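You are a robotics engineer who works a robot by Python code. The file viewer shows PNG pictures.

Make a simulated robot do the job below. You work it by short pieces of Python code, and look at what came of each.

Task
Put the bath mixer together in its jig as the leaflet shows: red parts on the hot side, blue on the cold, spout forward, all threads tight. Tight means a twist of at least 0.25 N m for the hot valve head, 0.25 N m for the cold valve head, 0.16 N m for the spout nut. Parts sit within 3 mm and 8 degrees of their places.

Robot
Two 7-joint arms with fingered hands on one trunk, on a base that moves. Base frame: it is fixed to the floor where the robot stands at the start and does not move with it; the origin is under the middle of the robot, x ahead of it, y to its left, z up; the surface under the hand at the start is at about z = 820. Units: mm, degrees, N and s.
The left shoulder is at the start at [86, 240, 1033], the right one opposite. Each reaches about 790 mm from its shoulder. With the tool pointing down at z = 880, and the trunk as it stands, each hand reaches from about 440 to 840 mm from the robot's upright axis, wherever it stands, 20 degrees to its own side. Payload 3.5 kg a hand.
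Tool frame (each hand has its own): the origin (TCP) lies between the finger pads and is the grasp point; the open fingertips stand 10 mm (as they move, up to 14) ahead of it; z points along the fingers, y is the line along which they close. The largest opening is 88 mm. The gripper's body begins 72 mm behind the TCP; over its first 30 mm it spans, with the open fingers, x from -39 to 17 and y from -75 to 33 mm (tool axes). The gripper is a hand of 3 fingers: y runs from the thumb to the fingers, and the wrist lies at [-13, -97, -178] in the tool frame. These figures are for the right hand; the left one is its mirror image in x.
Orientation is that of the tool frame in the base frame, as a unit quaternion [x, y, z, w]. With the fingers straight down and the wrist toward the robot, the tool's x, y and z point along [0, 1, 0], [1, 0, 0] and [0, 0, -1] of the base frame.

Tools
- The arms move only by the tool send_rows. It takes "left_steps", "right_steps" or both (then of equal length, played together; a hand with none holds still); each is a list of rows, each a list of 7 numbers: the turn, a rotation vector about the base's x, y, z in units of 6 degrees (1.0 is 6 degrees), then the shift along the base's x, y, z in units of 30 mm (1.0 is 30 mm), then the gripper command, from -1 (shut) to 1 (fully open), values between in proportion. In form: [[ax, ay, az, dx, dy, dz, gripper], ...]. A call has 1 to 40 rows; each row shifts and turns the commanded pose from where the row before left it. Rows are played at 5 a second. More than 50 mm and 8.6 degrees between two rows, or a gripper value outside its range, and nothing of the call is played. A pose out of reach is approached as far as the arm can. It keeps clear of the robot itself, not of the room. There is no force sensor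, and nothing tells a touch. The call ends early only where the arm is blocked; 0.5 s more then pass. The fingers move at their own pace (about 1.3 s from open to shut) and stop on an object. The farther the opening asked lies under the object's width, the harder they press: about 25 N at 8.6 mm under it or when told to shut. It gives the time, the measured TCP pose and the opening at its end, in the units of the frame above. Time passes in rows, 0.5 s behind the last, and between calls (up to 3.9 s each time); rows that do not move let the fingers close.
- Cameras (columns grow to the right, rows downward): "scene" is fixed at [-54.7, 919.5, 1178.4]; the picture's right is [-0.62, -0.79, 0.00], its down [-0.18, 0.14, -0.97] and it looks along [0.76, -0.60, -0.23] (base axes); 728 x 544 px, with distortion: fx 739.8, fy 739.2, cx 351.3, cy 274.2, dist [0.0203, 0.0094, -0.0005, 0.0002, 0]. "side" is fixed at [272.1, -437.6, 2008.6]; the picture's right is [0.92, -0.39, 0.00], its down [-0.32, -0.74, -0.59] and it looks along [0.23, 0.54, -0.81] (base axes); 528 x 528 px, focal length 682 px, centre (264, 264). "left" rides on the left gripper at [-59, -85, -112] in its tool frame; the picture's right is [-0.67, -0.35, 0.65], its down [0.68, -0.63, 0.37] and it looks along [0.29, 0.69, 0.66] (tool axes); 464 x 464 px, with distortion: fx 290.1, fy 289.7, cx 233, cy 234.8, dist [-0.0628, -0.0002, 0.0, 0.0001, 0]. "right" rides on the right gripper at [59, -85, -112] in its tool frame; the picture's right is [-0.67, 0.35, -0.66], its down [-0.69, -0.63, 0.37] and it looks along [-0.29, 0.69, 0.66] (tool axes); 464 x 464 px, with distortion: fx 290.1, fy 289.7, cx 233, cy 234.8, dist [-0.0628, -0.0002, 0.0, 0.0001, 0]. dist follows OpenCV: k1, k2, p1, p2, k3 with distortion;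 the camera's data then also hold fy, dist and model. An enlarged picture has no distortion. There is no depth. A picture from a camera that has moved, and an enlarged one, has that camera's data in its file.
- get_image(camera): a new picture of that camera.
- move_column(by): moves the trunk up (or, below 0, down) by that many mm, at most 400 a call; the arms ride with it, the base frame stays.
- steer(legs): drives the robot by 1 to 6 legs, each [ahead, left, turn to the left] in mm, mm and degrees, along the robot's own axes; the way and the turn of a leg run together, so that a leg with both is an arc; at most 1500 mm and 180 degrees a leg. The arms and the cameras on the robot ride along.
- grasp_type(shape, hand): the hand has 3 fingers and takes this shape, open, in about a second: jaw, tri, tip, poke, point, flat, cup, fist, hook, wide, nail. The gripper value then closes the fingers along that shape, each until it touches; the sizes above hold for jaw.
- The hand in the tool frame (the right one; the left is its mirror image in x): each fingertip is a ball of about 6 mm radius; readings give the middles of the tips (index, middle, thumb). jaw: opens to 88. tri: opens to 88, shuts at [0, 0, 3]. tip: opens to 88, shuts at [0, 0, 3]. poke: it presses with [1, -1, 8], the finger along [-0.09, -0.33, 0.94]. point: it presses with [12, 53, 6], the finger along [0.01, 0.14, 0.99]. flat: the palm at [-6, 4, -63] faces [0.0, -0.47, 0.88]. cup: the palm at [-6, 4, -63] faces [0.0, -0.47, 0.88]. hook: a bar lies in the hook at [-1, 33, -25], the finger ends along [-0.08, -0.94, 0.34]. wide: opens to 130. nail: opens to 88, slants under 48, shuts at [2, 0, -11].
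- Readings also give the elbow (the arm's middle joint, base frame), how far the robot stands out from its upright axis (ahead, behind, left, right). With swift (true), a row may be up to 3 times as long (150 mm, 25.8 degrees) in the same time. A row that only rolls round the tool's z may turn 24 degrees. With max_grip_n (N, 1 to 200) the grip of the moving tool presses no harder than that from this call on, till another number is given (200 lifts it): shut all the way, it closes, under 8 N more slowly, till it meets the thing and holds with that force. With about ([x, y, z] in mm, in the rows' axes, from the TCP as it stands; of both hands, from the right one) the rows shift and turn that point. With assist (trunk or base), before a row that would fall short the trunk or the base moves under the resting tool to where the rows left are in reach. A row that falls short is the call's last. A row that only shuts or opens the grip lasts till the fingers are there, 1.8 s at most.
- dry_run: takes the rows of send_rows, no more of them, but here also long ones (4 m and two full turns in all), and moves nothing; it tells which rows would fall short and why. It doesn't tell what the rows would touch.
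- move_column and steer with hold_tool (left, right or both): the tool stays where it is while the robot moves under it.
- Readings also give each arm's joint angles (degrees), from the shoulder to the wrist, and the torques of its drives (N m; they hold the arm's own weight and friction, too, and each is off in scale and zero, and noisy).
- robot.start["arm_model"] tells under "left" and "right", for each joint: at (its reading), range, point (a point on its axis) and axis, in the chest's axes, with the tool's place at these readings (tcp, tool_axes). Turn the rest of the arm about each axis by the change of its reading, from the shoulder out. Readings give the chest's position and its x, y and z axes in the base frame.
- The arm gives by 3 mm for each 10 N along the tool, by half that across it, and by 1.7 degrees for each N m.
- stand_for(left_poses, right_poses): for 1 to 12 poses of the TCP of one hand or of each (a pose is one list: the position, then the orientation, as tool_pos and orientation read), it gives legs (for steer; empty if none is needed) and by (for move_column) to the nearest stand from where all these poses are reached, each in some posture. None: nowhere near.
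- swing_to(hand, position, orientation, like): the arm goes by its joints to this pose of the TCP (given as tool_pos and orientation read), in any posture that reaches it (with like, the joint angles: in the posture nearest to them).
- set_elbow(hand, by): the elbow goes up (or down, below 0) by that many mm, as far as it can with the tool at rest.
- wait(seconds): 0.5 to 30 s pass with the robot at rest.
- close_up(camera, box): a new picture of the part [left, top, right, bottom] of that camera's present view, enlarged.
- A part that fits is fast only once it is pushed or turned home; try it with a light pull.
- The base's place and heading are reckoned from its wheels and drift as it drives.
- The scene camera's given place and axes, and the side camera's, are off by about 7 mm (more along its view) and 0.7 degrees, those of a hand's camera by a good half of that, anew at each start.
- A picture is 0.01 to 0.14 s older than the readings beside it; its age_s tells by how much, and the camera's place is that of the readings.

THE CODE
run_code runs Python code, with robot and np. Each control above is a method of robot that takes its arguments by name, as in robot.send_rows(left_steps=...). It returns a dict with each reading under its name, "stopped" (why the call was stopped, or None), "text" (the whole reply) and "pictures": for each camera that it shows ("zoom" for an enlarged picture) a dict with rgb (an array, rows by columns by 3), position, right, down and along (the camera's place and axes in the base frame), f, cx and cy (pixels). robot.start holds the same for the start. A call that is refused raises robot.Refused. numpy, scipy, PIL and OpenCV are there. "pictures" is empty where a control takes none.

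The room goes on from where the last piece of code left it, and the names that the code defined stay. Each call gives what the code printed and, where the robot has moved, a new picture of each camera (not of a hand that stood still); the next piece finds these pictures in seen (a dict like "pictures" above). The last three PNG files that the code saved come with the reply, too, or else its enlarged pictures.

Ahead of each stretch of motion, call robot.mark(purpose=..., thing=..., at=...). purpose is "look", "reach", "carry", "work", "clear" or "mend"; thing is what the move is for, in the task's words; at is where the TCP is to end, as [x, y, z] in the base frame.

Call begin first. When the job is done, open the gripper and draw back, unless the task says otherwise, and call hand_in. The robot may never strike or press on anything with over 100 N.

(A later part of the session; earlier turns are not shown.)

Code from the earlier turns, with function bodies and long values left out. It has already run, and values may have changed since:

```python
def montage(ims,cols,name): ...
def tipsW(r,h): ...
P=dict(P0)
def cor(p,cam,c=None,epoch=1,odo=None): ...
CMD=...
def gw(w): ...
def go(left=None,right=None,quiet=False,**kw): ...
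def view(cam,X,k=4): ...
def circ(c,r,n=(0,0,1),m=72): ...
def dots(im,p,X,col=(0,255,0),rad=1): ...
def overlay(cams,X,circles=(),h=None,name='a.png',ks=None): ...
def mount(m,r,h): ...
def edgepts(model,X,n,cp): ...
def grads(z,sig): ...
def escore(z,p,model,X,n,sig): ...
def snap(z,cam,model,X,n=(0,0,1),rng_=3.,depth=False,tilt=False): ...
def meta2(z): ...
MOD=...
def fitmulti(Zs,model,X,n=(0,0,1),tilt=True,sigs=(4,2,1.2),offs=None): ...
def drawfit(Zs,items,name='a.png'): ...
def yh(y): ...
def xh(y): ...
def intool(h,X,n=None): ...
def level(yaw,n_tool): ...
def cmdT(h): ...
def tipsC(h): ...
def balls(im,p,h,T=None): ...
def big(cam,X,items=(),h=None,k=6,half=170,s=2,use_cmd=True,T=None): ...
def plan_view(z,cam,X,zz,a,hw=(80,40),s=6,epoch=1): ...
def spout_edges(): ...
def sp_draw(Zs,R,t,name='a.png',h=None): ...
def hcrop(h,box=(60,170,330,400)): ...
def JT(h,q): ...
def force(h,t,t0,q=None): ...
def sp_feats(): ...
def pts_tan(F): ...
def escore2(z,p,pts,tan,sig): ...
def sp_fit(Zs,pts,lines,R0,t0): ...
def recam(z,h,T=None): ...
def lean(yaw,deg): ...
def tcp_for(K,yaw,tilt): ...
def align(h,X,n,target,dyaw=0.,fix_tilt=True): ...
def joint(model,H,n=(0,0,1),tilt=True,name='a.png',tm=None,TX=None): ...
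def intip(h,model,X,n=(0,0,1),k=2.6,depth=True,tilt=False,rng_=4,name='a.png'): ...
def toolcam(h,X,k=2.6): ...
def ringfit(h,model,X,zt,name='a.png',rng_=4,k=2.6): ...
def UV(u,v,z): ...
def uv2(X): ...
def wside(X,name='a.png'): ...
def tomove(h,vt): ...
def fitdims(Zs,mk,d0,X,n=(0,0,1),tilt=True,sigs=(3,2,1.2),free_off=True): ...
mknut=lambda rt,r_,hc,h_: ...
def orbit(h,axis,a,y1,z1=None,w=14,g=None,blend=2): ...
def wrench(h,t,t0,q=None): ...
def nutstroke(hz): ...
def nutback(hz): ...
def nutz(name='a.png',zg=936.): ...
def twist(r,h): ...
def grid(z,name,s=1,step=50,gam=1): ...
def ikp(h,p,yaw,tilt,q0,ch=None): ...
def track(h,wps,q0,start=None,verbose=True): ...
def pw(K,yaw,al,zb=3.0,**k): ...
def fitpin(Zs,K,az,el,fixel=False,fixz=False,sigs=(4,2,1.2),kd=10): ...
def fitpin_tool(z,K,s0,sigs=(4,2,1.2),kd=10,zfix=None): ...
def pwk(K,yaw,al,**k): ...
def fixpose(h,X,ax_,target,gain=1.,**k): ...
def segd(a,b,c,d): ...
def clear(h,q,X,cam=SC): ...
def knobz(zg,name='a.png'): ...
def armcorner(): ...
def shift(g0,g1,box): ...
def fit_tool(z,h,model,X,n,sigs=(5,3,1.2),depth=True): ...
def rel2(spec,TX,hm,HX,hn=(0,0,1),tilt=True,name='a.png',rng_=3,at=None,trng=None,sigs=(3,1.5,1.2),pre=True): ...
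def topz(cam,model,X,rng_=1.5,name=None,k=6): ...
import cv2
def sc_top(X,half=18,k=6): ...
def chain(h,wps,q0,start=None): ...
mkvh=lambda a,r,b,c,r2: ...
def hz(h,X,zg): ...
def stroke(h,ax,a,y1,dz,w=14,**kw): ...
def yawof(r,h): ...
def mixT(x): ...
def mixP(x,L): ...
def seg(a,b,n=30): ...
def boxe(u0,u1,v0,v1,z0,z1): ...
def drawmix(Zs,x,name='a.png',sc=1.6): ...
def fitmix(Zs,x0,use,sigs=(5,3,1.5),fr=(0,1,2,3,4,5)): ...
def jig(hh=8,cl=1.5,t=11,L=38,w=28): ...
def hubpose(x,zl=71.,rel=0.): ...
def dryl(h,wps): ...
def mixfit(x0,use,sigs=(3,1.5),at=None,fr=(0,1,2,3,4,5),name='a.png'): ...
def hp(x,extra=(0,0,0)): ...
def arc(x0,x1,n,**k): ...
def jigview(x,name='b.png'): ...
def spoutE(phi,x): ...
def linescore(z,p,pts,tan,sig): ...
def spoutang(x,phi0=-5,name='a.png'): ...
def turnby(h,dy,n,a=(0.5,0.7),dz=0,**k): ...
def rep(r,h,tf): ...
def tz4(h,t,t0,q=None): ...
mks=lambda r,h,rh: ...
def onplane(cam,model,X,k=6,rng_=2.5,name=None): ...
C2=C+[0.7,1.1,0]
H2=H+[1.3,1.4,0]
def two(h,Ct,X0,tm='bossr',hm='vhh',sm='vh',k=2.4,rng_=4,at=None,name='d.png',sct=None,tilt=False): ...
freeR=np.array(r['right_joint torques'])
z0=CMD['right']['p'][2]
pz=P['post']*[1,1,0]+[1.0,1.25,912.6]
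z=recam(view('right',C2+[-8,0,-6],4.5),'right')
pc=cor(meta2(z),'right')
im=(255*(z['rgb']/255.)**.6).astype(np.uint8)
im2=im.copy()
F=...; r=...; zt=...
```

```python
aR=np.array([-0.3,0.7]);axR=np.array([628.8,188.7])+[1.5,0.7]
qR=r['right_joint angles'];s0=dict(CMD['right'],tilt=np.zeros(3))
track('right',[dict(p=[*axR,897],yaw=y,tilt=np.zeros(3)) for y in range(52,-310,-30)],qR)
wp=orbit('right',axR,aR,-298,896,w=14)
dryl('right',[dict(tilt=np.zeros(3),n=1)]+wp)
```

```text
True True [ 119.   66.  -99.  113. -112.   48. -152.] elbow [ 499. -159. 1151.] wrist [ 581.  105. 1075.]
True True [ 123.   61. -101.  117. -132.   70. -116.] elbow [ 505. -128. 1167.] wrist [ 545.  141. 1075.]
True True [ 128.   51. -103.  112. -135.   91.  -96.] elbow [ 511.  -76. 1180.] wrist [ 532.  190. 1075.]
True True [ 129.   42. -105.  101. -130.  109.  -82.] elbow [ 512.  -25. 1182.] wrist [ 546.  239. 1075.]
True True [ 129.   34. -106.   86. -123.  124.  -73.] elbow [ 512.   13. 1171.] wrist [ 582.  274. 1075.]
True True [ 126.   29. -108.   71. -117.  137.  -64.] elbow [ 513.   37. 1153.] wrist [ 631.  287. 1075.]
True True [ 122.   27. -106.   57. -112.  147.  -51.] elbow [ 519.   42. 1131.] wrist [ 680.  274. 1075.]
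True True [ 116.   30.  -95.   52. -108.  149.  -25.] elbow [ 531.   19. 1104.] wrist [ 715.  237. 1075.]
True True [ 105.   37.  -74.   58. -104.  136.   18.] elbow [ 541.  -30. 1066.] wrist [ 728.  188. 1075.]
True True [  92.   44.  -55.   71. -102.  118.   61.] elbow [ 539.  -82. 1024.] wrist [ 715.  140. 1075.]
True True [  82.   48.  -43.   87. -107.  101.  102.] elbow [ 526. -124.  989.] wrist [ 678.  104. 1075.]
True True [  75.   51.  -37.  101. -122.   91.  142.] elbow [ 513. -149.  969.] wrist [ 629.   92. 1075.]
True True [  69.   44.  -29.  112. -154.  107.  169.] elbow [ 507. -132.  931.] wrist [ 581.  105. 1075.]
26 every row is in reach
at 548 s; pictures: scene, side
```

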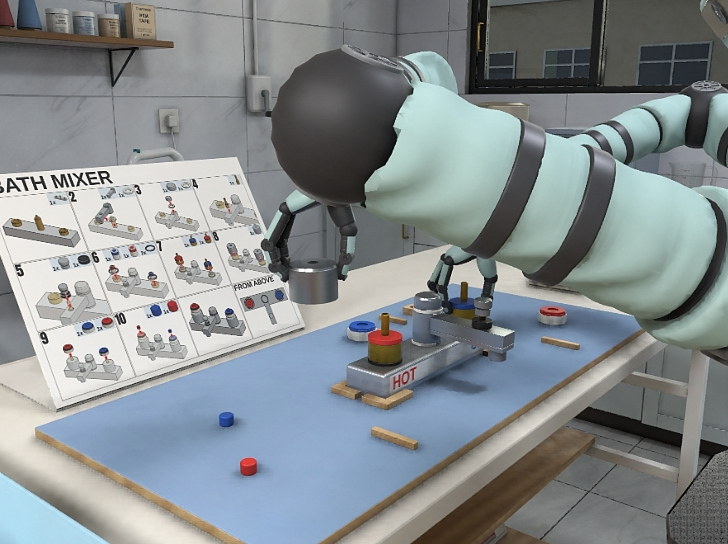

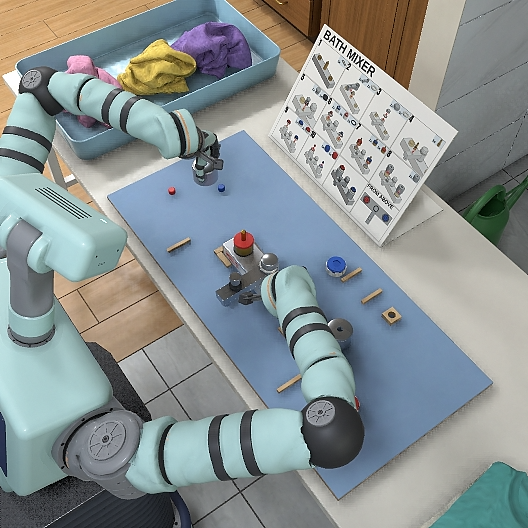

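```python
robot.mark(purpose='work',thing='cold valve head',at=[630,189,893])
p50=axR-(aR[0]*xh(52)+aR[1]*yh(52))[:2]
r=go(right=[dict(g=gw(49),gnow=True,n=1,d=[0,0,1]),dict(p=[*p50,896.5],yaw=52,tilt=np.zeros(3),n=1)],quiet=True);f52=np.array(r['right_joint torques'])
r=go(right=[dict(g=-1,gnow=True,n=1,hold=1),dict(d=[0,0,-1.2],n=1)],quiet=True,max_grip_n=14);print(r['right_width'],r['right_fingertips'],force('right',r['right_joint torques'],f52).round(1))
F=force('right',r['right_joint torques'],f52)
if np.linalg.norm(F[:2])<7 and r['right_width']>30:
    r=go(right=orbit('right',axR,aR,-108,894.7,w=14),swift=True,quiet=True);tm_=np.array(r['right_joint torques']);qm=r['right_joint angles'];print(r['right_width'],r['right_fingertips'],twist(r,'right'),r['right_elbow'])
    if r['right_width']>30 and abs(twist(r,'right'))<3.6:
        r=go(right=orbit('right',axR,aR,-268,894.0,w=14),swift=True,quiet=True);te=np.array(r['right_joint torques']);print(r['right_width'],r['right_fingertips'],twist(r,'right'),r['right_elbow'],r['right_joint angles'])
```

```text
right cmd [629.63 189.03 896.5 ] 52 err [-2.33 -1.03  0.1 ]
    right cmd [629.63 189.03 895.3 ] 52 err [-2.63 -0.83  1.  ]
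36.5 [[7.1, 24.1, 3.3], [-6.7, 24.9, 3.4], [-0.1, -22.3, 2.0]] [-0.4  1.8 -3. ]
    right cmd [630.8  189.97 894.7 ] -108.0 err [-1.6  -0.67  0.6 ]
34.1 [[8.1, 23.8, 3.2], [-8.1, 23.8, 3.2], [-0.4, -23.3, 2.6]] 0.4 [512.4, 42.5, 1154.1]
    right cmd [630.02 188.69 894.  ] -268.0 err [-2.02  0.11  0.  ]
33.7 [[7.2, 24.9, 2.4], [-6.6, 25.6, 3.0], [-2.0, -23.0, 2.3]] 2.3 [513.4, -152.1, 985.4] [77.8, 52.9, -40.9, 98.3, -111.7, 89.6, 130.3]
at 556 s; pictures: scene, right, side
```

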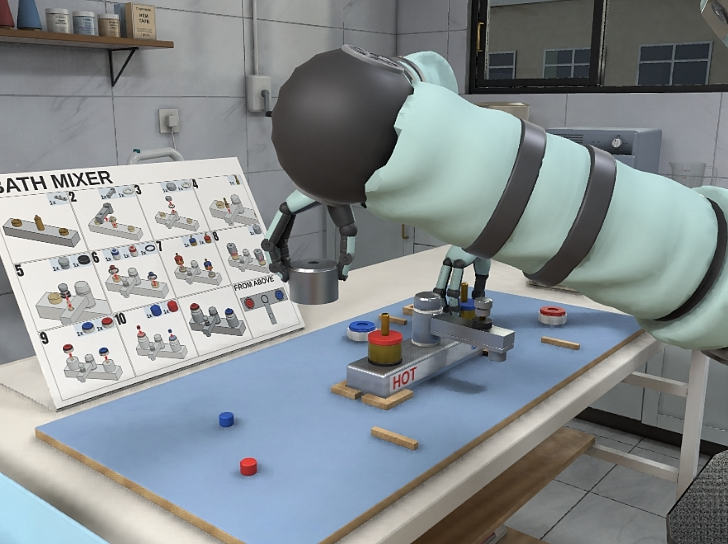

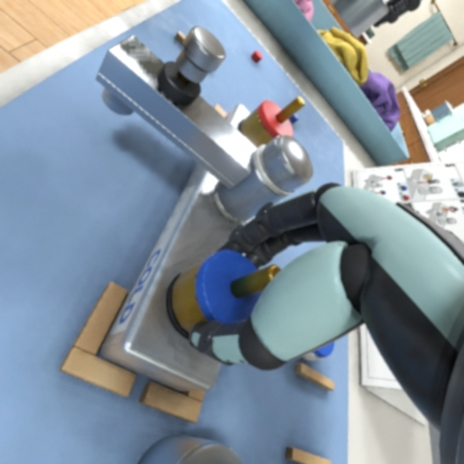

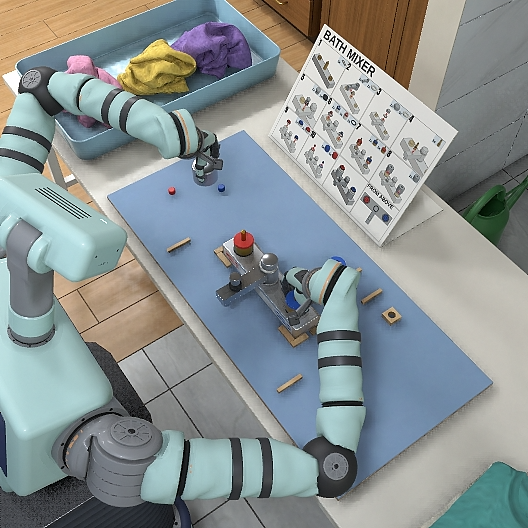

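```python
r=go(right=[dict(g=gw(50),gnow=True,n=1)],quiet=True);print(r['right_width'],'F end',force('right',te,r['right_joint torques']).round(1))
if r['right_width']>44:
    r=go(right=orbit('right',axR,aR,52,894.9,w=22),swift=True,quiet=True);f52=np.array(r['right_joint torques']);print(r['right_joint angles'])
    zt=topz('scene',MOD['vh'],C2+[0,0,48.2],rng_=2,name='a.png');print('top',zt,'hot top',topz('scene',MOD['vh'],H2+[0,0,44.3],rng_=2))
```

```text
right cmd [630.02 188.69 894.  ] -268.0 err [-1.12 -1.29 -0.7 ]
50.6 F end [-1.7  0.7 -3.6]
    right cmd [629.63 189.03 894.9 ] 52.0 err [-0.63 -0.93  0.1 ]
[120.4, 67.8, -99.7, 114.9, -111.8, 47.6, -151.1]
top 931.77 hot top 928.37
at 561 s; pictures: scene, right, side, a.png
```

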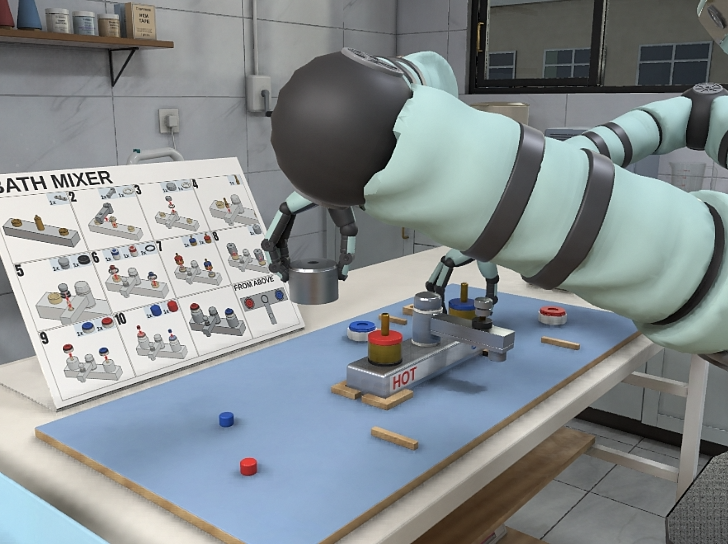

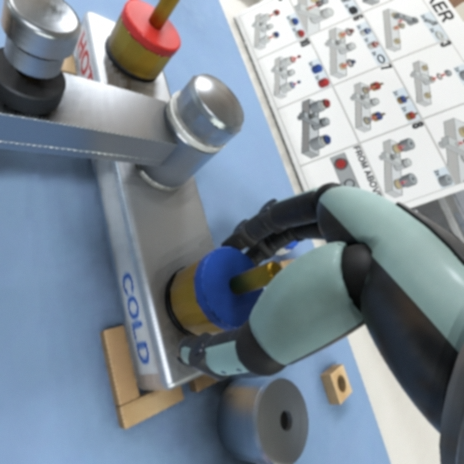

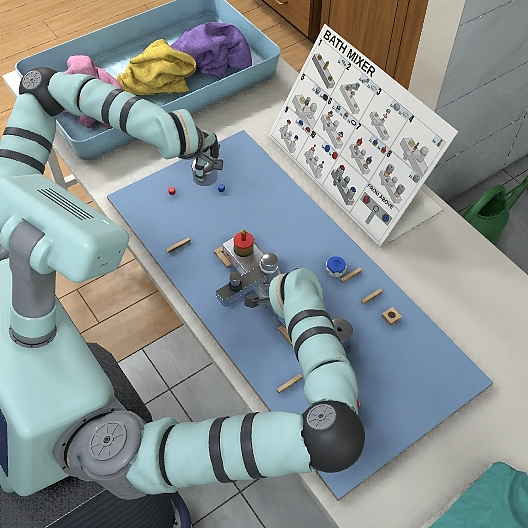

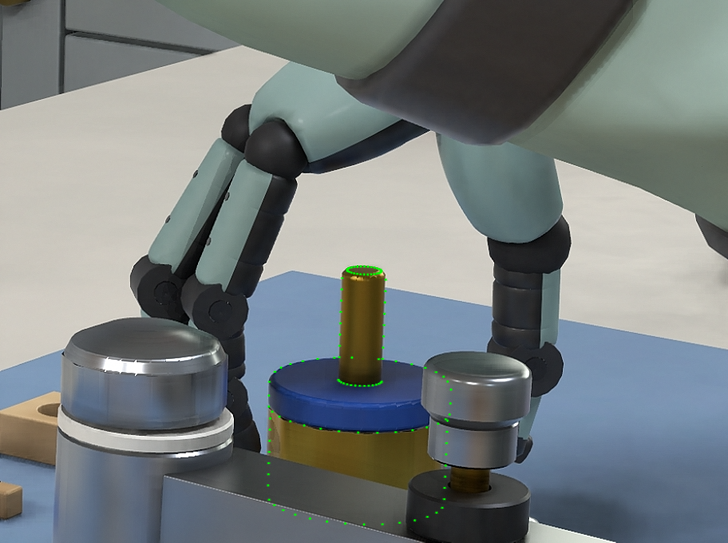

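```python
aR=np.array([-0.3,1.2]);axR=axR+[0.1,0.2]
for i in range(2):
    r=stroke('right',axR,aR,-268,1.9);te=np.array(r['right_joint torques']);tw=twist(r,'right');print('twist',tw,'w',r['right_width'],r['right_fingertips'])
    if abs(tw)>3.8 or r['stopped'] or r['right_width']<29: break
    r=go(right=[dict(g=gw(50),gnow=True,n=1)],quiet=True);print(r['right_width'],force('right',te,r['right_joint torques']).round(1))
    if r['right_width']<44: break
    r=go(right=orbit('right',axR,aR,52,CMD['right']['p'][2]+0.5,w=22),swift=True,quiet=True);f52=np.array(r['right_joint torques'])
    zt=topz('scene',MOD['vh'],np.r_[C2[:2],zt-1.33],rng_=2,name='a.png');print('top',zt)
```

```text
right cmd [630.14 188.39 893.  ] -268.0 err [-1.24 -0.99 -2.1 ]
twist -1.0 w 33.7 [[6.7, 24.6, 2.9], [-8.3, 22.9, 3.2], [0.2, -22.9, 2.4]]
    right cmd [630.14 188.39 893.  ] -268.0 err [-0.94 -2.79 -1.5 ]
49.9 [-3.8 -4.8 -0.7]
    right cmd [629.42 188.84 893.5 ] 52.0 err [-1.32 -1.04 -2.  ]
top 930.44
    right cmd [630.14 188.39 891.6 ] -268.0 err [-2.64 -0.29 -1.9 ]
twist -1.0 w 34.8 [[6.6, 24.2, 3.4], [-8.6, 24.2, 2.6], [0.0, -22.3, 1.9]]
    right cmd [630.14 188.39 891.6 ] -268.0 err [-1.54 -1.69 -0.4 ]
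49.2 [ 0.8 -4.1  0.3]
    right cmd [629.42 188.84 892.1 ] 52.0 err [-2.12 -2.54 -3.4 ]
top 929.09
at 583 s; pictures: scene, right, side, a.png
```

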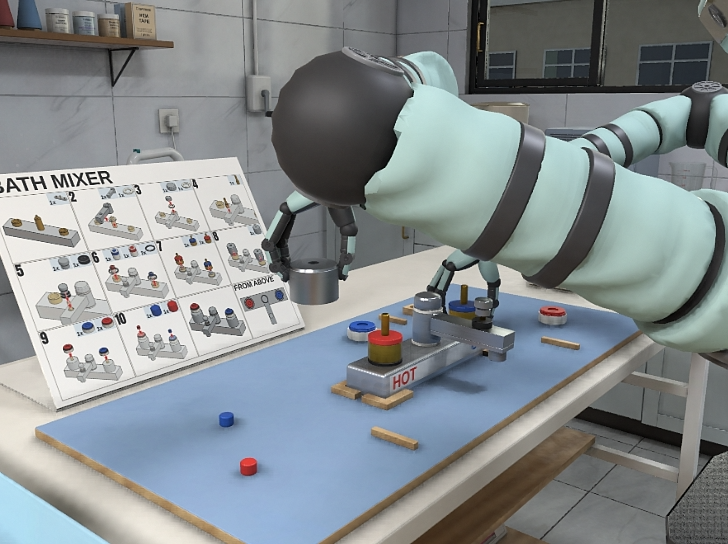

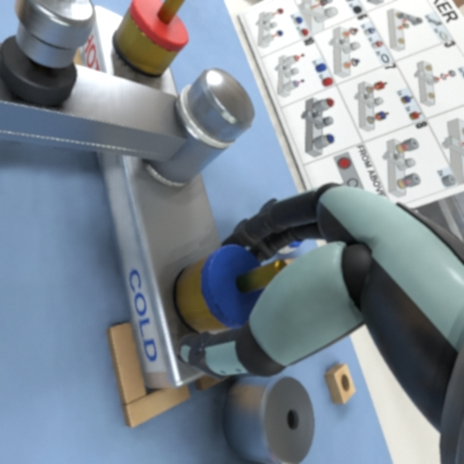

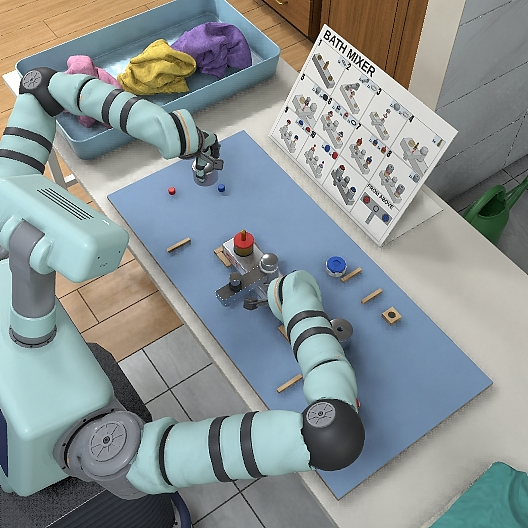

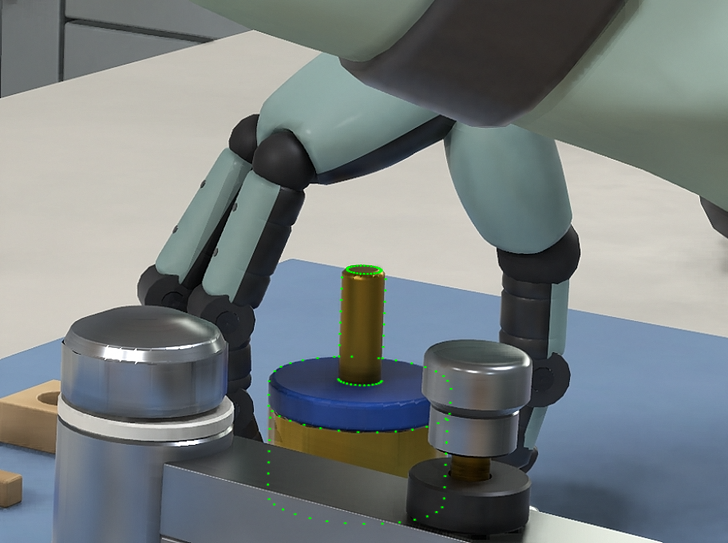

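```python
t_,n_,v_=intip('right',MOD['vhh'],np.r_[C2[:2],zt],depth=False,name='a.png');zz=r['right_tool_pos'][2]-zt
print(t_,v_,zz,'at true depth',t_+v_*(zz-t_[2])/v_[2],r['right_fingertips'])
print(intip('right',MOD['vhh'],np.r_[C2[:2],zt],depth=True,name='b.png'))
print(r['right_tool_pos'],C2,tipsW(r,'right'))
```

```text
[ -0.61   3.02 -40.34] [-0.48  0.67  0.57] -40.389999999999986 at true depth [ -0.56   2.96 -40.39] [[7.4, 31.5, 3.8], [-7.7, 31.2, 3.8], [-0.4, -31.0, 3.0]]
(array([ -1.24,   4.  , -39.02]), array([-0.01,  0.01, -1.  ]), array([-0.48,  0.67,  0.57]))
[627.3, 186.3, 888.7] [629.07 188.97 883.63] [[640.67 215.79 885.05]
 [652.46 206.34 885.15]
 [608.75 161.49 885.51]]
at 583 s; pictures: a.png, b.png
```

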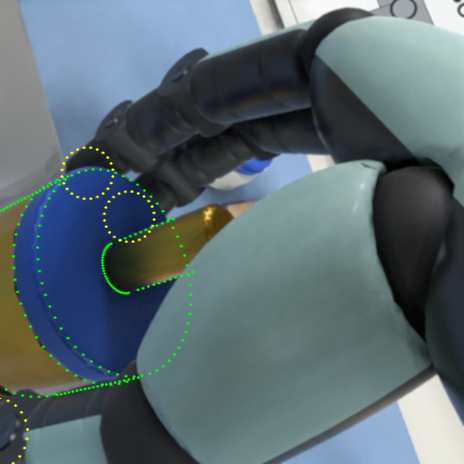

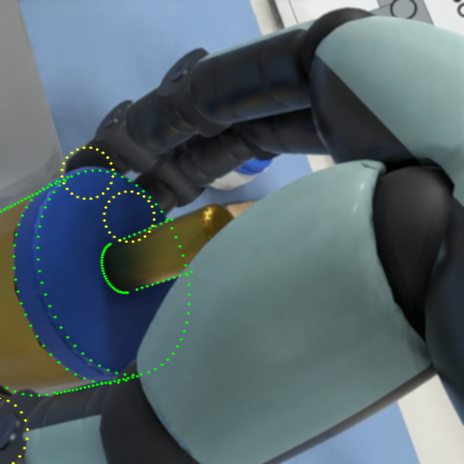

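```python
dd=tomove('right',[-0.3,1.8,0]);axR=axR+dd[:2]
r=go(right=[dict(d=dd+[0,0,1.3],n=1),dict(g=-1,gnow=True,n=1,hold=1)]+[],quiet=True,max_grip_n=22);print(r['right_width'],r['right_fingertips'],force('right',r['right_joint torques'],f52).round(1))
r=go(right=orbit('right',axR,aR,-46,CMD['right']['p'][2]-0.8,w=14),swift=True,quiet=True)
def st(r,h): print('yaw',CMD[h]['yaw'],'twist',twist(r,h),'w',r[h+'_width'],r[h+'_fingertips'],'lag',round((yawof(r,h)-CMD[h]['yaw']+180)%360-180,2),'t7',r[h+'_joint torques'][-1])
st(r,'right');t7=r['right_joint torques'][-1]
for i in range(7):
    if abs(twist(r,'right'))>3.2 or abs(r['right_joint torques'][-1]-t7)>0.17 or r['right_width']<28: break
    r=go(right=orbit('right',axR,aR,CMD['right']['yaw']-16,CMD['right']['p'][2]-0.1,w=8.1),quiet=True);st(r,'right')
Zs=[view('right',C2+[0,0,8],3),view('scene',C2+[0,0,20],6)]
```

```text
right cmd [630.77 190.07 893.4 ] 52.0 err [-1.97 -1.87 -3.2 ]
31.2 [[8.2, 24.0, 3.4], [-8.0, 22.4, 3.4], [-0.1, -23.1, 0.7]] [-1.4 -1.1  4.8]
    right cmd [631.13 191.91 892.6 ] -46.0 err [-3.63 -1.41 -2.5 ]
yaw -46.0 twist 1.0 w 30.3 [[7.5, 22.3, 4.8], [-8.0, 22.4, 3.4], [-1.3, -23.5, 1.2]] lag 0.31 t7 0.33
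    right cmd [631.45 192.03 892.5 ] -62.0 err [-4.15 -1.23 -2.5 ]
yaw -62.0 twist -0.4 w 30.3 [[7.1, 23.3, 3.8], [-8.0, 22.4, 3.4], [-0.1, -22.8, 1.7]] lag 0.13 t7 0.39
    right cmd [631.79 192.07 892.4 ] -78.0 err [-2.39 -3.37 -4.2 ]
yaw -78.0 twist -0.2 w 30.3 [[7.1, 23.3, 3.8], [-7.6, 22.2, 3.9], [-0.1, -22.8, 1.7]] lag 0.17 t7 0.39
    right cmd [632.13 192.01 892.3 ] -94.0 err [-2.53 -1.71 -3.2 ]
yaw -94.0 twist 1.6 w 30.4 [[8.4, 24.1, 4.9], [-7.9, 24.3, 4.2], [-1.4, -22.2, 1.6]] lag 0.33 t7 0.42
    right cmd [632.44 191.86 892.2 ] -110.0 err [-2.34 -1.46 -3.1 ]
yaw -110.0 twist 2.4 w 30.3 [[8.4, 24.1, 4.9], [-7.4, 23.4, 3.1], [-1.9, -21.5, 1.8]] lag 0.55 t7 0.49
    right cmd [632.69 191.63 892.1 ] -126.0 err [-2.59 -1.13 -3.2 ]
yaw -126.0 twist 3.5 w 30.9 [[8.0, 24.2, 3.6], [-7.6, 24.2, 1.8], [-3.3, -22.2, 1.6]] lag 1.3 t7 0.6
at 591 s; pictures: scene, right, side, 1715_zoom.png, 1717_zoom.png
```

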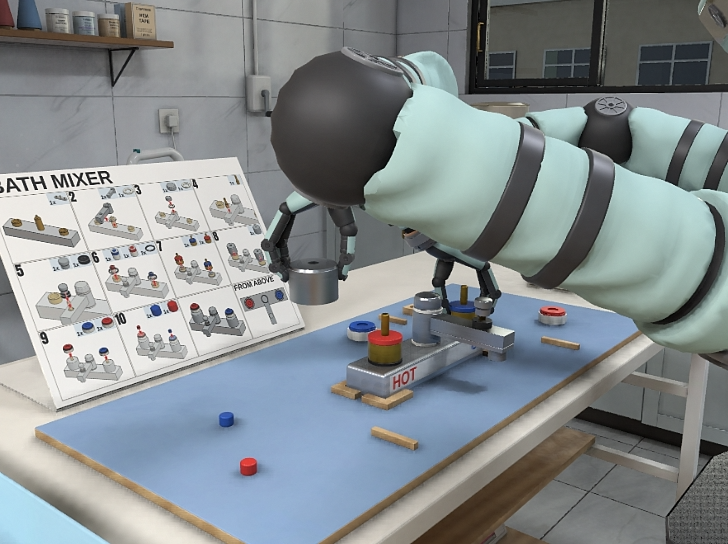

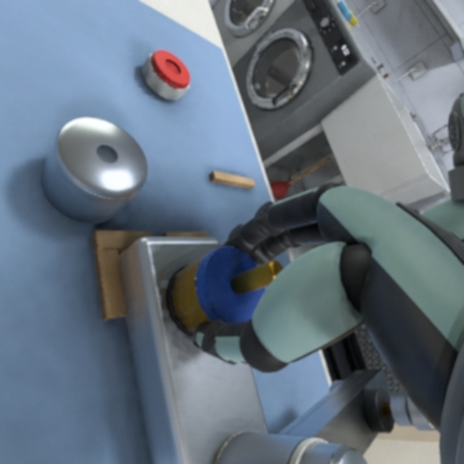

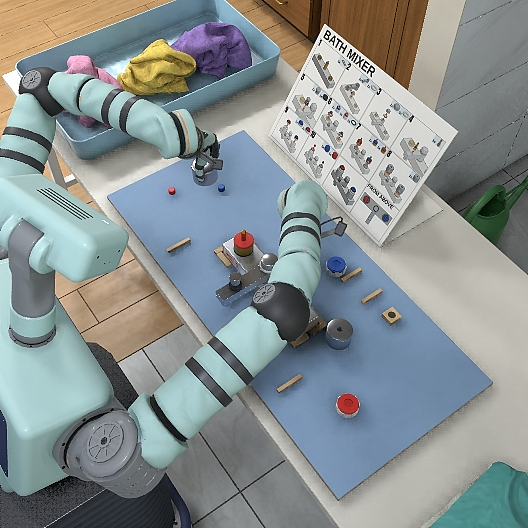

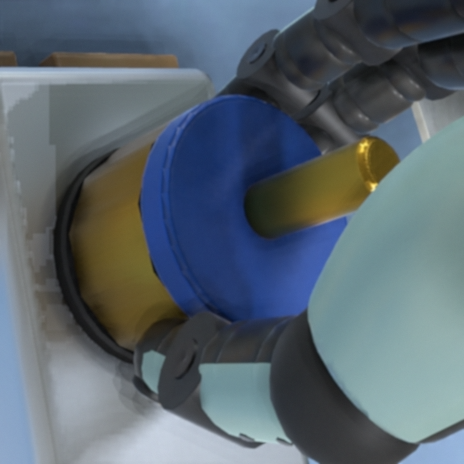

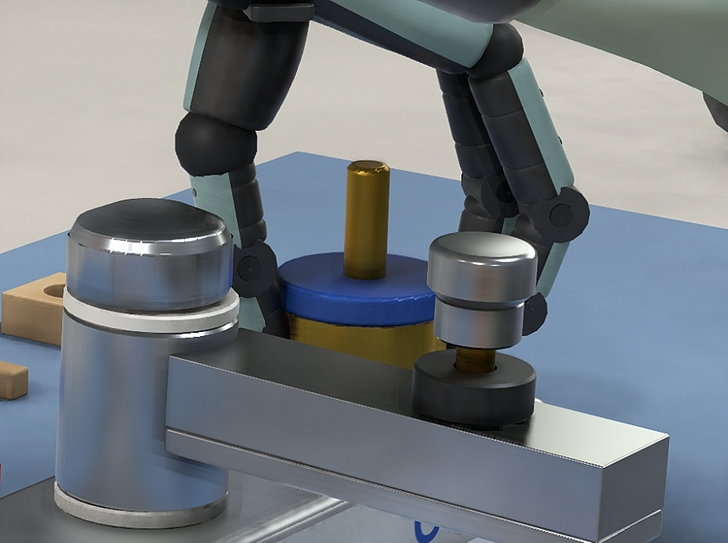

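```python
ims=[Zs[0]['rgb']];sc=[Zs[1]['rgb'][230:360,260:470]]
for i in range(2):
    r=go(right=orbit('right',axR,aR,CMD['right']['yaw']-8,CMD['right']['p'][2]-0.2,w=4.1),quiet=True,max_grip_n=30);st(r,'right')
    ims.append(view('right',C2+[0,0,8],3)['rgb']);sc.append(view('scene',C2+[0,0,20],6)['rgb'][230:360,260:470])
    if abs(twist(r,'right'))>6.5 or r['right_width']<27.5: break
montage(ims,3,'a.png');montage([cv2.resize(s,None,fx=3,fy=3,interpolation=cv2.INTER_CUBIC) for s in sc],3,'b.png')
```

```text
right cmd [632.79 191.49 891.9 ] -134.0 err [-4.59 -0.39 -2.  ]
yaw -134.0 twist 3.4 w 30.5 [[8.0, 24.2, 3.6], [-7.8, 24.3, 2.3], [-3.3, -22.2, 1.6]] lag 1.29 t7 0.73
    right cmd [632.87 191.34 891.7 ] -142.0 err [-6.97  4.86 -1.1 ]
yaw -142.0 twist -1.4 w 28.9 [[7.1, 25.6, 4.3], [-9.2, 19.9, 2.3], [0.4, -21.3, 2.2]] lag 1.33 t7 0.83
at 593 s; pictures: scene, right, side, a.png, b.png
```

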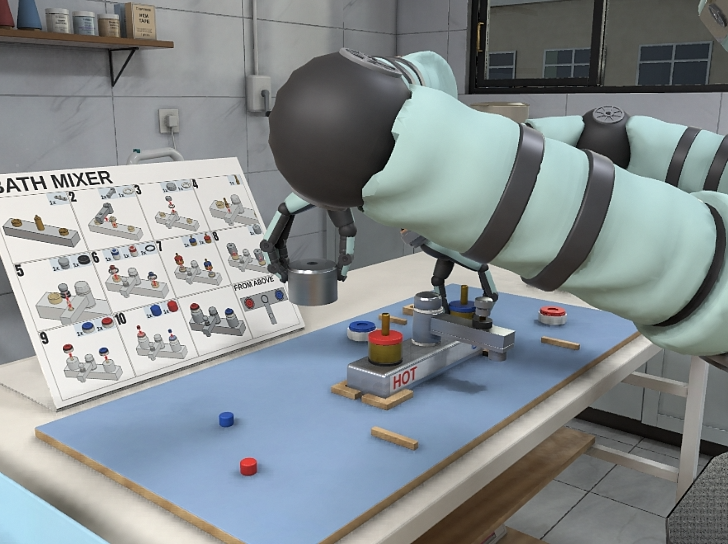

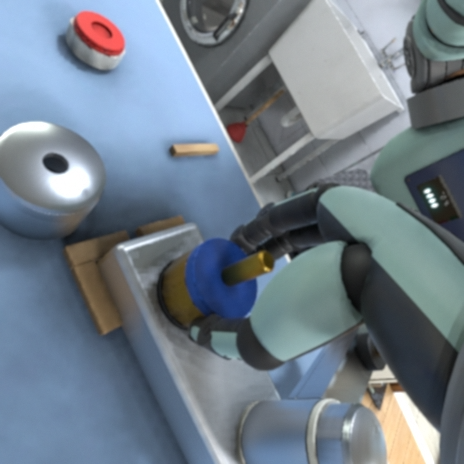

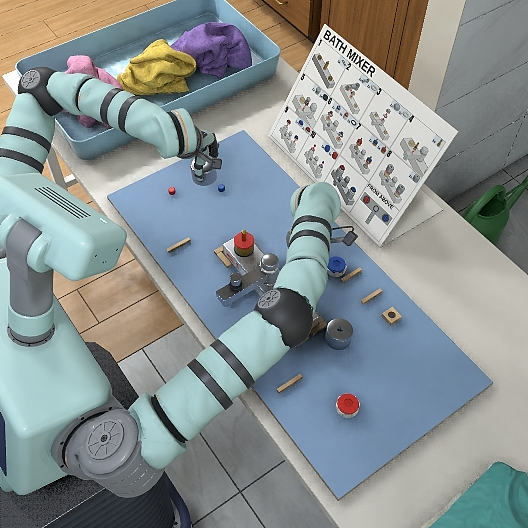

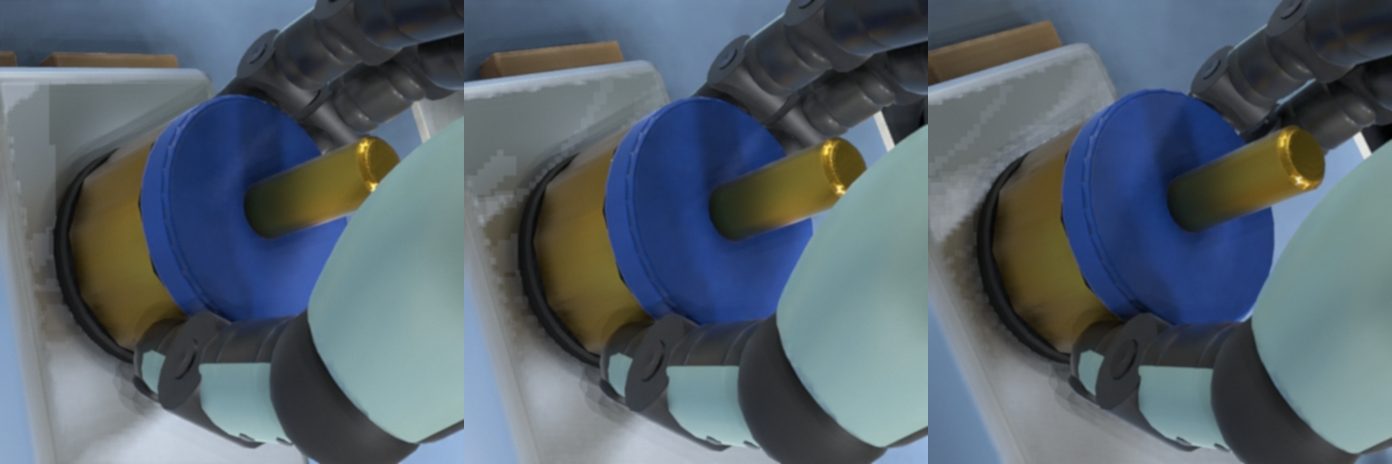

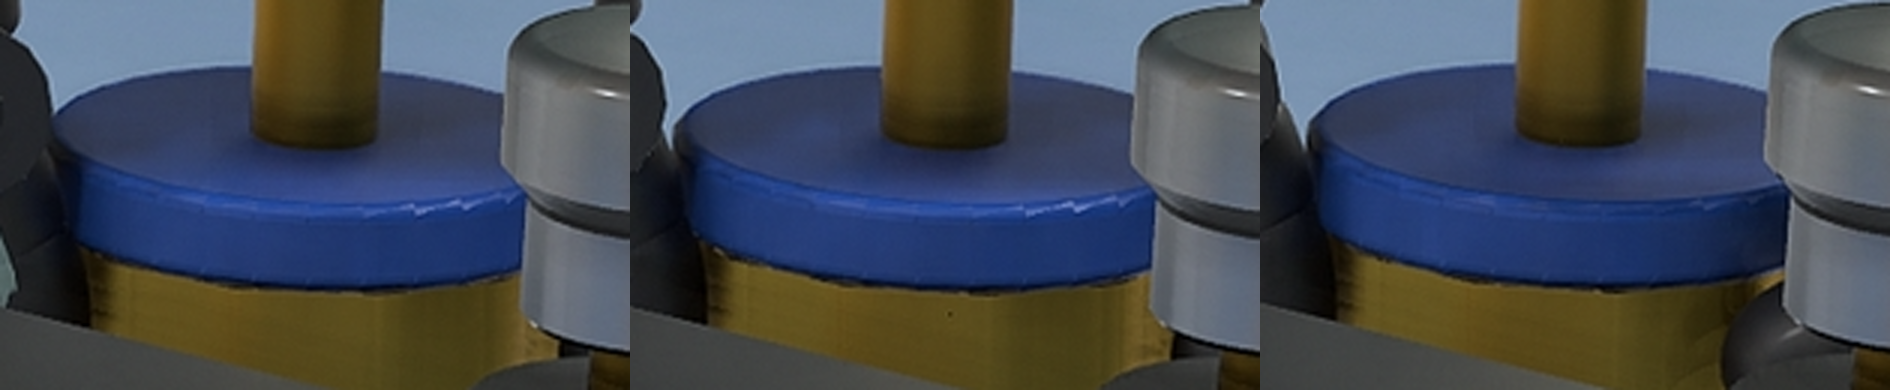

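```python
tl=np.array(r['right_joint torques']);yl=yawof(r,'right');ql=r['right_joint angles'];pl0=np.array(r['right_tool_pos'])
r=go(right=[dict(g=gw(56),gnow=True,n=1,hold=1)]);t0=np.array(r['right_joint torques'])
print('W',wrench('right',tl,t0,ql).round(2),tz4('right',tl,t0,ql),'dt',(tl-t0).round(2),'yaw change',round(yl-yawof(r,'right'),2),pl0-r['right_tool_pos'],JT('right',ql)[-1].round(3))
print('top',topz('scene',MOD['vh'],np.r_[C2[:2],928.4],rng_=2,name='a.png'))
```

```text
t 595.2 stopped None
right [631.2, 190.1, 890.5] yaw -141.8 tilt [ 0.16 -0.2 ] w 55.9 tri tips [[7.6, 33.9, 3.7], [-7.9, 34.3, 2.8], [-0.1, -34.8, 1.3]]
   q [121.3, 28.6, -105.8, 55.9, -104.7, 145.1, -37.7] tq [16.55, 3.62, 4.14, -1.47, 0.12, 0.02, 0.16] elb [522.5, 36.8, 1124.7]
    right cmd [632.87 191.34 891.7 ] -142.0 err [-1.67 -1.24 -1.2 ]
W [12.76 -5.61  3.33 -0.16  0.38 -0.51] [11.07 -6.25  3.85 -0.46] dt [ 1.34  5.64 -2.48 -3.53 -2.26 -1.11  0.67] yaw change 1.13 [-5.3  6.1  0.1] [ 0.01 -0.03  0.01 -0.47 -0.38 -0.8 ]
top 928.91
at 595 s; pictures: scene, right, side, a.png
```

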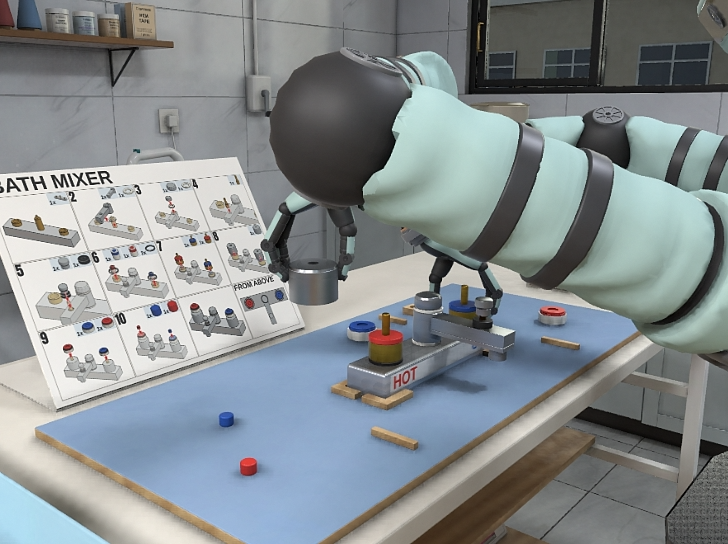

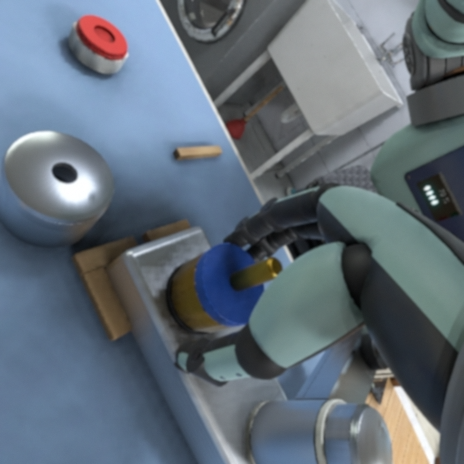

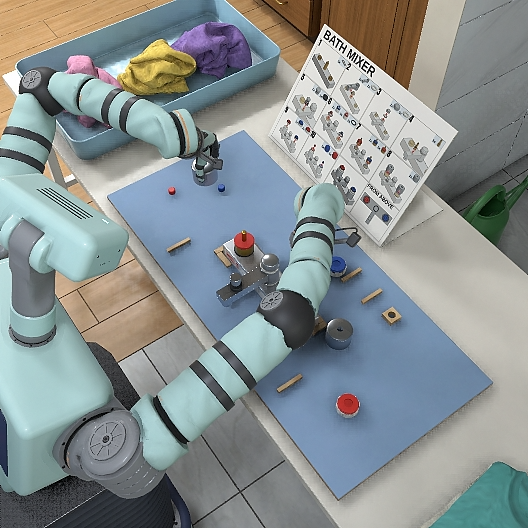

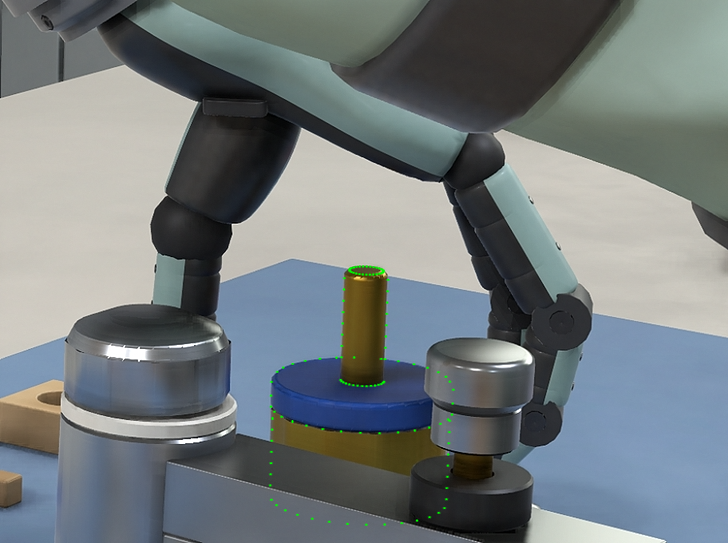

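```python
SR=P['slvR'];ER2=np.array([-1.8,-1.2,-1.6])
robot.mark(purpose='reach',thing='chrome sleeve',at=[688,112,861])
y=-125;a=np.array([-0.3,0.9]);tg=SR[:2]-(a[0]*xh(y)+a[1]*yh(y))[:2]-ER2[:2]
Rw=[dict(d=[0,0,34],n=2,via=True,g=gw(62)),dict(p=[655,160,940],yaw=-135,via=True,g=gw(70)),dict(p=[*tg,925],yaw=y,via=True,g=gw(72)),dict(p=[*tg,893],v=20)]
dryl('right',Rw+[dict(p=[*tg,862]),dict(p=[*tg,975]),dict(p=[*C2[:2],975])])
r=go(right=Rw)
print(intip('right',MOD['slv'],SR))
```

```text
14 every row is in reach
t 597.1 stopped None
right [688.7, 113.1, 890.3] yaw -124.8 tilt [-0.29 -0.15] w 70.5 tri tips [[7.1, 42.2, 3.8], [-6.9, 41.1, 3.1], [0.3, -42.4, 1.5]]
   q [122.0, 33.7, -114.7, 54.8, -113.3, 143.1, -64.1] tq [16.88, 3.54, 3.46, -1.98, -0.06, -0.1, 0.21] elb [523.5, 5.4, 1136.9]
    right cmd [690.06 114.03 893.  ] -125 err [-1.36 -0.93 -2.7 ]
(array([-0.91, -0.79, 18.4 ]), array([-0.  ,  0.01, -1.  ]), array([-0.36,  0.5 ,  0.79]))
at 597 s; pictures: scene, right, side, a.png
```

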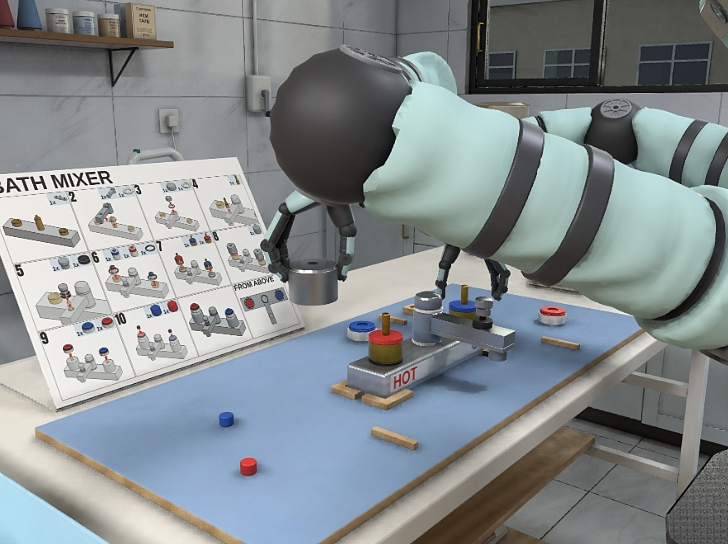

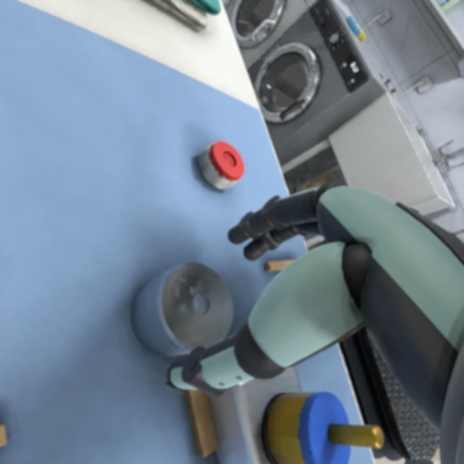

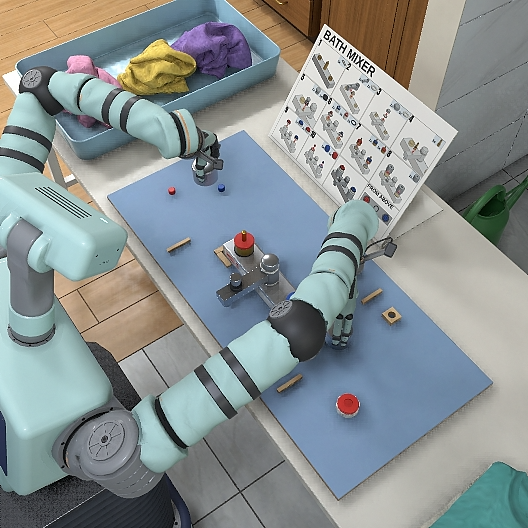

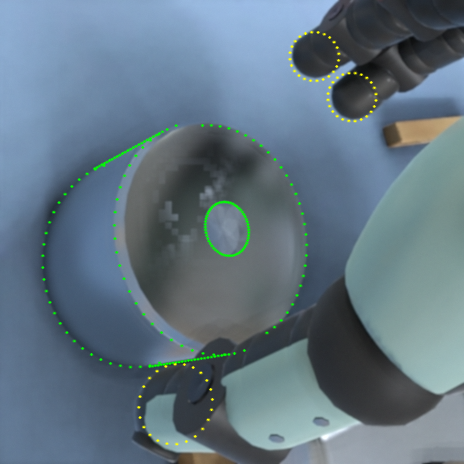

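```python
def locate():
    # mixer pose from scene (both heads, hub) and side (hot head, hub)
    Z={'scene':view('scene',UV(0,0,900),4.2),'side':view('side',UV(0,0,900),4.5)}
    ps={c:cor(meta2(z),c) for c,z in Z.items()};return Z,ps
zs=view('scene',C2+[0,0,20],6);Ys,_,(f1,f2,vs)=snap(zs,'scene',MOD['vh'],np.r_[C2[:2],928.4],rng_=2.5)
h_side=onplane('side',MOD['vh'],np.r_[H2[:2],928.3]);hs=onplane('scene',MOD['vh'],np.r_[H2[:2],928.3]);cs_=Ys-vs*(Ys[2]-928.4)/vs[2]
print('hot side',(h_side-H2).round(2),'hot scene',(hs-H2).round(2),'cold scene',(cs_-C2).round(2),'lateral',((Ys-C2)@np.array([-.62,-.79,0])).round(2))
r=go(right=[dict(d=tomove('right',[-0.6,-1.4,0])+[0,0,-29],n=2,g=gw(61)),dict(g=-1,gnow=True,n=1,hold=3)],quiet=True,max_grip_n=12);print(r['right_width'],r['right_fingertips'])
print(intip('right',MOD['slv'],SR,tilt=True))
```

```text
hot side [ 0.15 -1.46 44.68] hot scene [ 0.48 -2.2  44.68] cold scene [ 0.92 -2.05 44.77] lateral 0.74
    right cmd [690.37 115.53 864.  ] -125 err [-2.17 -0.83 -1.8 ]
44.0 [[7.1, 27.7, 3.6], [-6.4, 28.9, 2.9], [-0.1, -28.8, 1.3]]
(array([ 0.2 ,  0.83, -8.98]), array([ 0.01, -0.01, -1.  ]), array([-0.41,  0.58,  0.71]))
at 600 s; pictures: scene, right, side, a.png
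```

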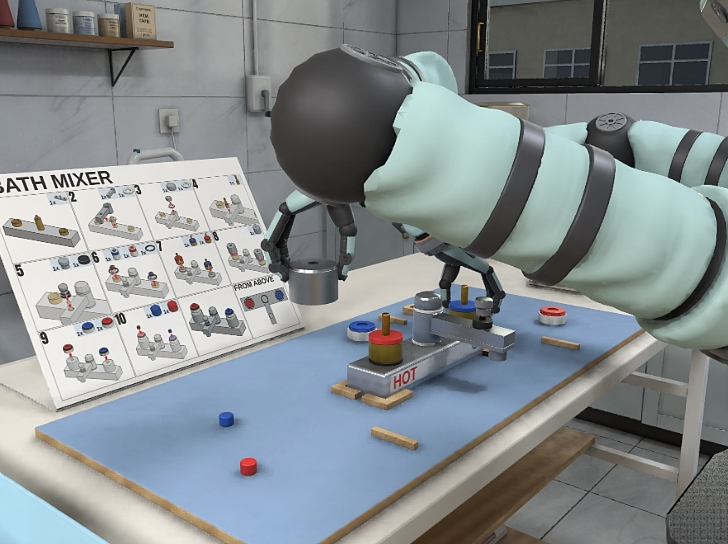

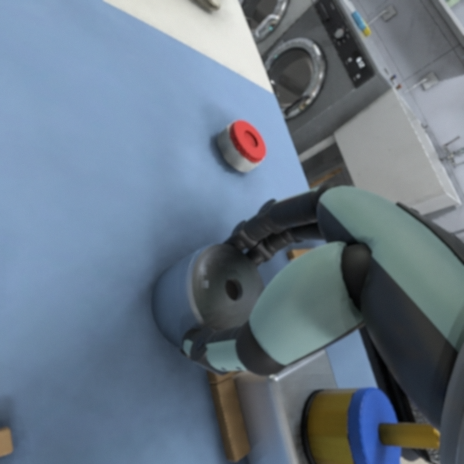

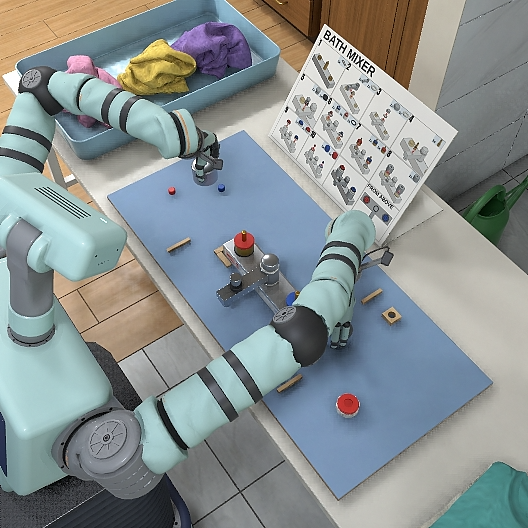

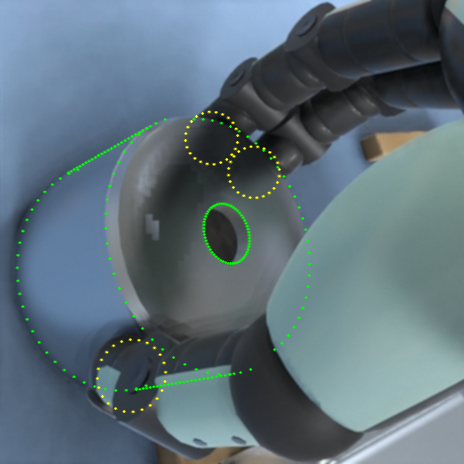

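```python
C3=np.r_[(C2+[0.8,-1.9,0])[:2],928.4];H3=np.r_[(H2+[0.3,-1.8,0])[:2],928.35]
robot.mark(purpose='carry',thing='chrome sleeve (cold)',at=[630,187,898])
a=np.array([0.2,0.8]);tg=C3[:2]-(a[0]*xh(y)+a[1]*yh(y))[:2]-ER2[:2]
p0=CMD['right']['p']
r=go(right=[dict(d=[0,0,60],n=2,via=True),dict(p=[p0[0]-10,p0[1]+12,968],via=True),dict(p=[tg[0]+8,tg[1]-10,972],via=True),dict(p=[*tg,957],via=True),dict(p=[*tg,937.5],n=2)])
freeR=np.array(r['right_joint torques'])
MOD['vhlow']=[('c',-33,20.9,'near'),('s',-28,-52,20.6),('c',-55,20.3,'near'),('c',-59,20.8,'near')]
MOD['vhdisc']=[('c',-33,20.9,'near'),('s',-27.5,-40,20.8)]
MOD['slvh']=[('c',0,5.9,'all'),('c',-0.8,24,'near'),('s',-4,-36,25.6),('c',-37.6,25.4,'near')]
X=two('right',C3,C3+[0,0,16.5],tm='vhlow',hm='slvh',sm='slv',k=2.2,at=C3+[0,0,-12],tilt=True,rng_=3)
```

```text
t 601.7 stopped None
right [628.8, 188.8, 935.1] yaw -124.8 tilt [-0.14 -0.08] w 43.9 tri tips [[7.1, 27.7, 3.6], [-6.4, 28.9, 2.9], [-0.1, -28.8, 1.3]]
   q [129.4, 28.2, -111.8, 59.8, -108.6, 148.6, -56.7] tq [16.66, 4.13, 3.77, -2.17, 0.05, -0.02, 0.23] elb [504.5, 44.5, 1167.4]
    right cmd [631.97 189.04 937.5 ] -125 err [-3.17 -0.24 -2.4 ]
oh [ 0.36  1.12 -0.61] os [0. 0. 0.] held-target [-0.85 -0.24 16.35] res [ 0.07  0.15  0.13 -0.11] tilts [-0.5 -0.4] [-1.4  0.5]
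at 602 s; pictures: scene, right, side, d.png
```

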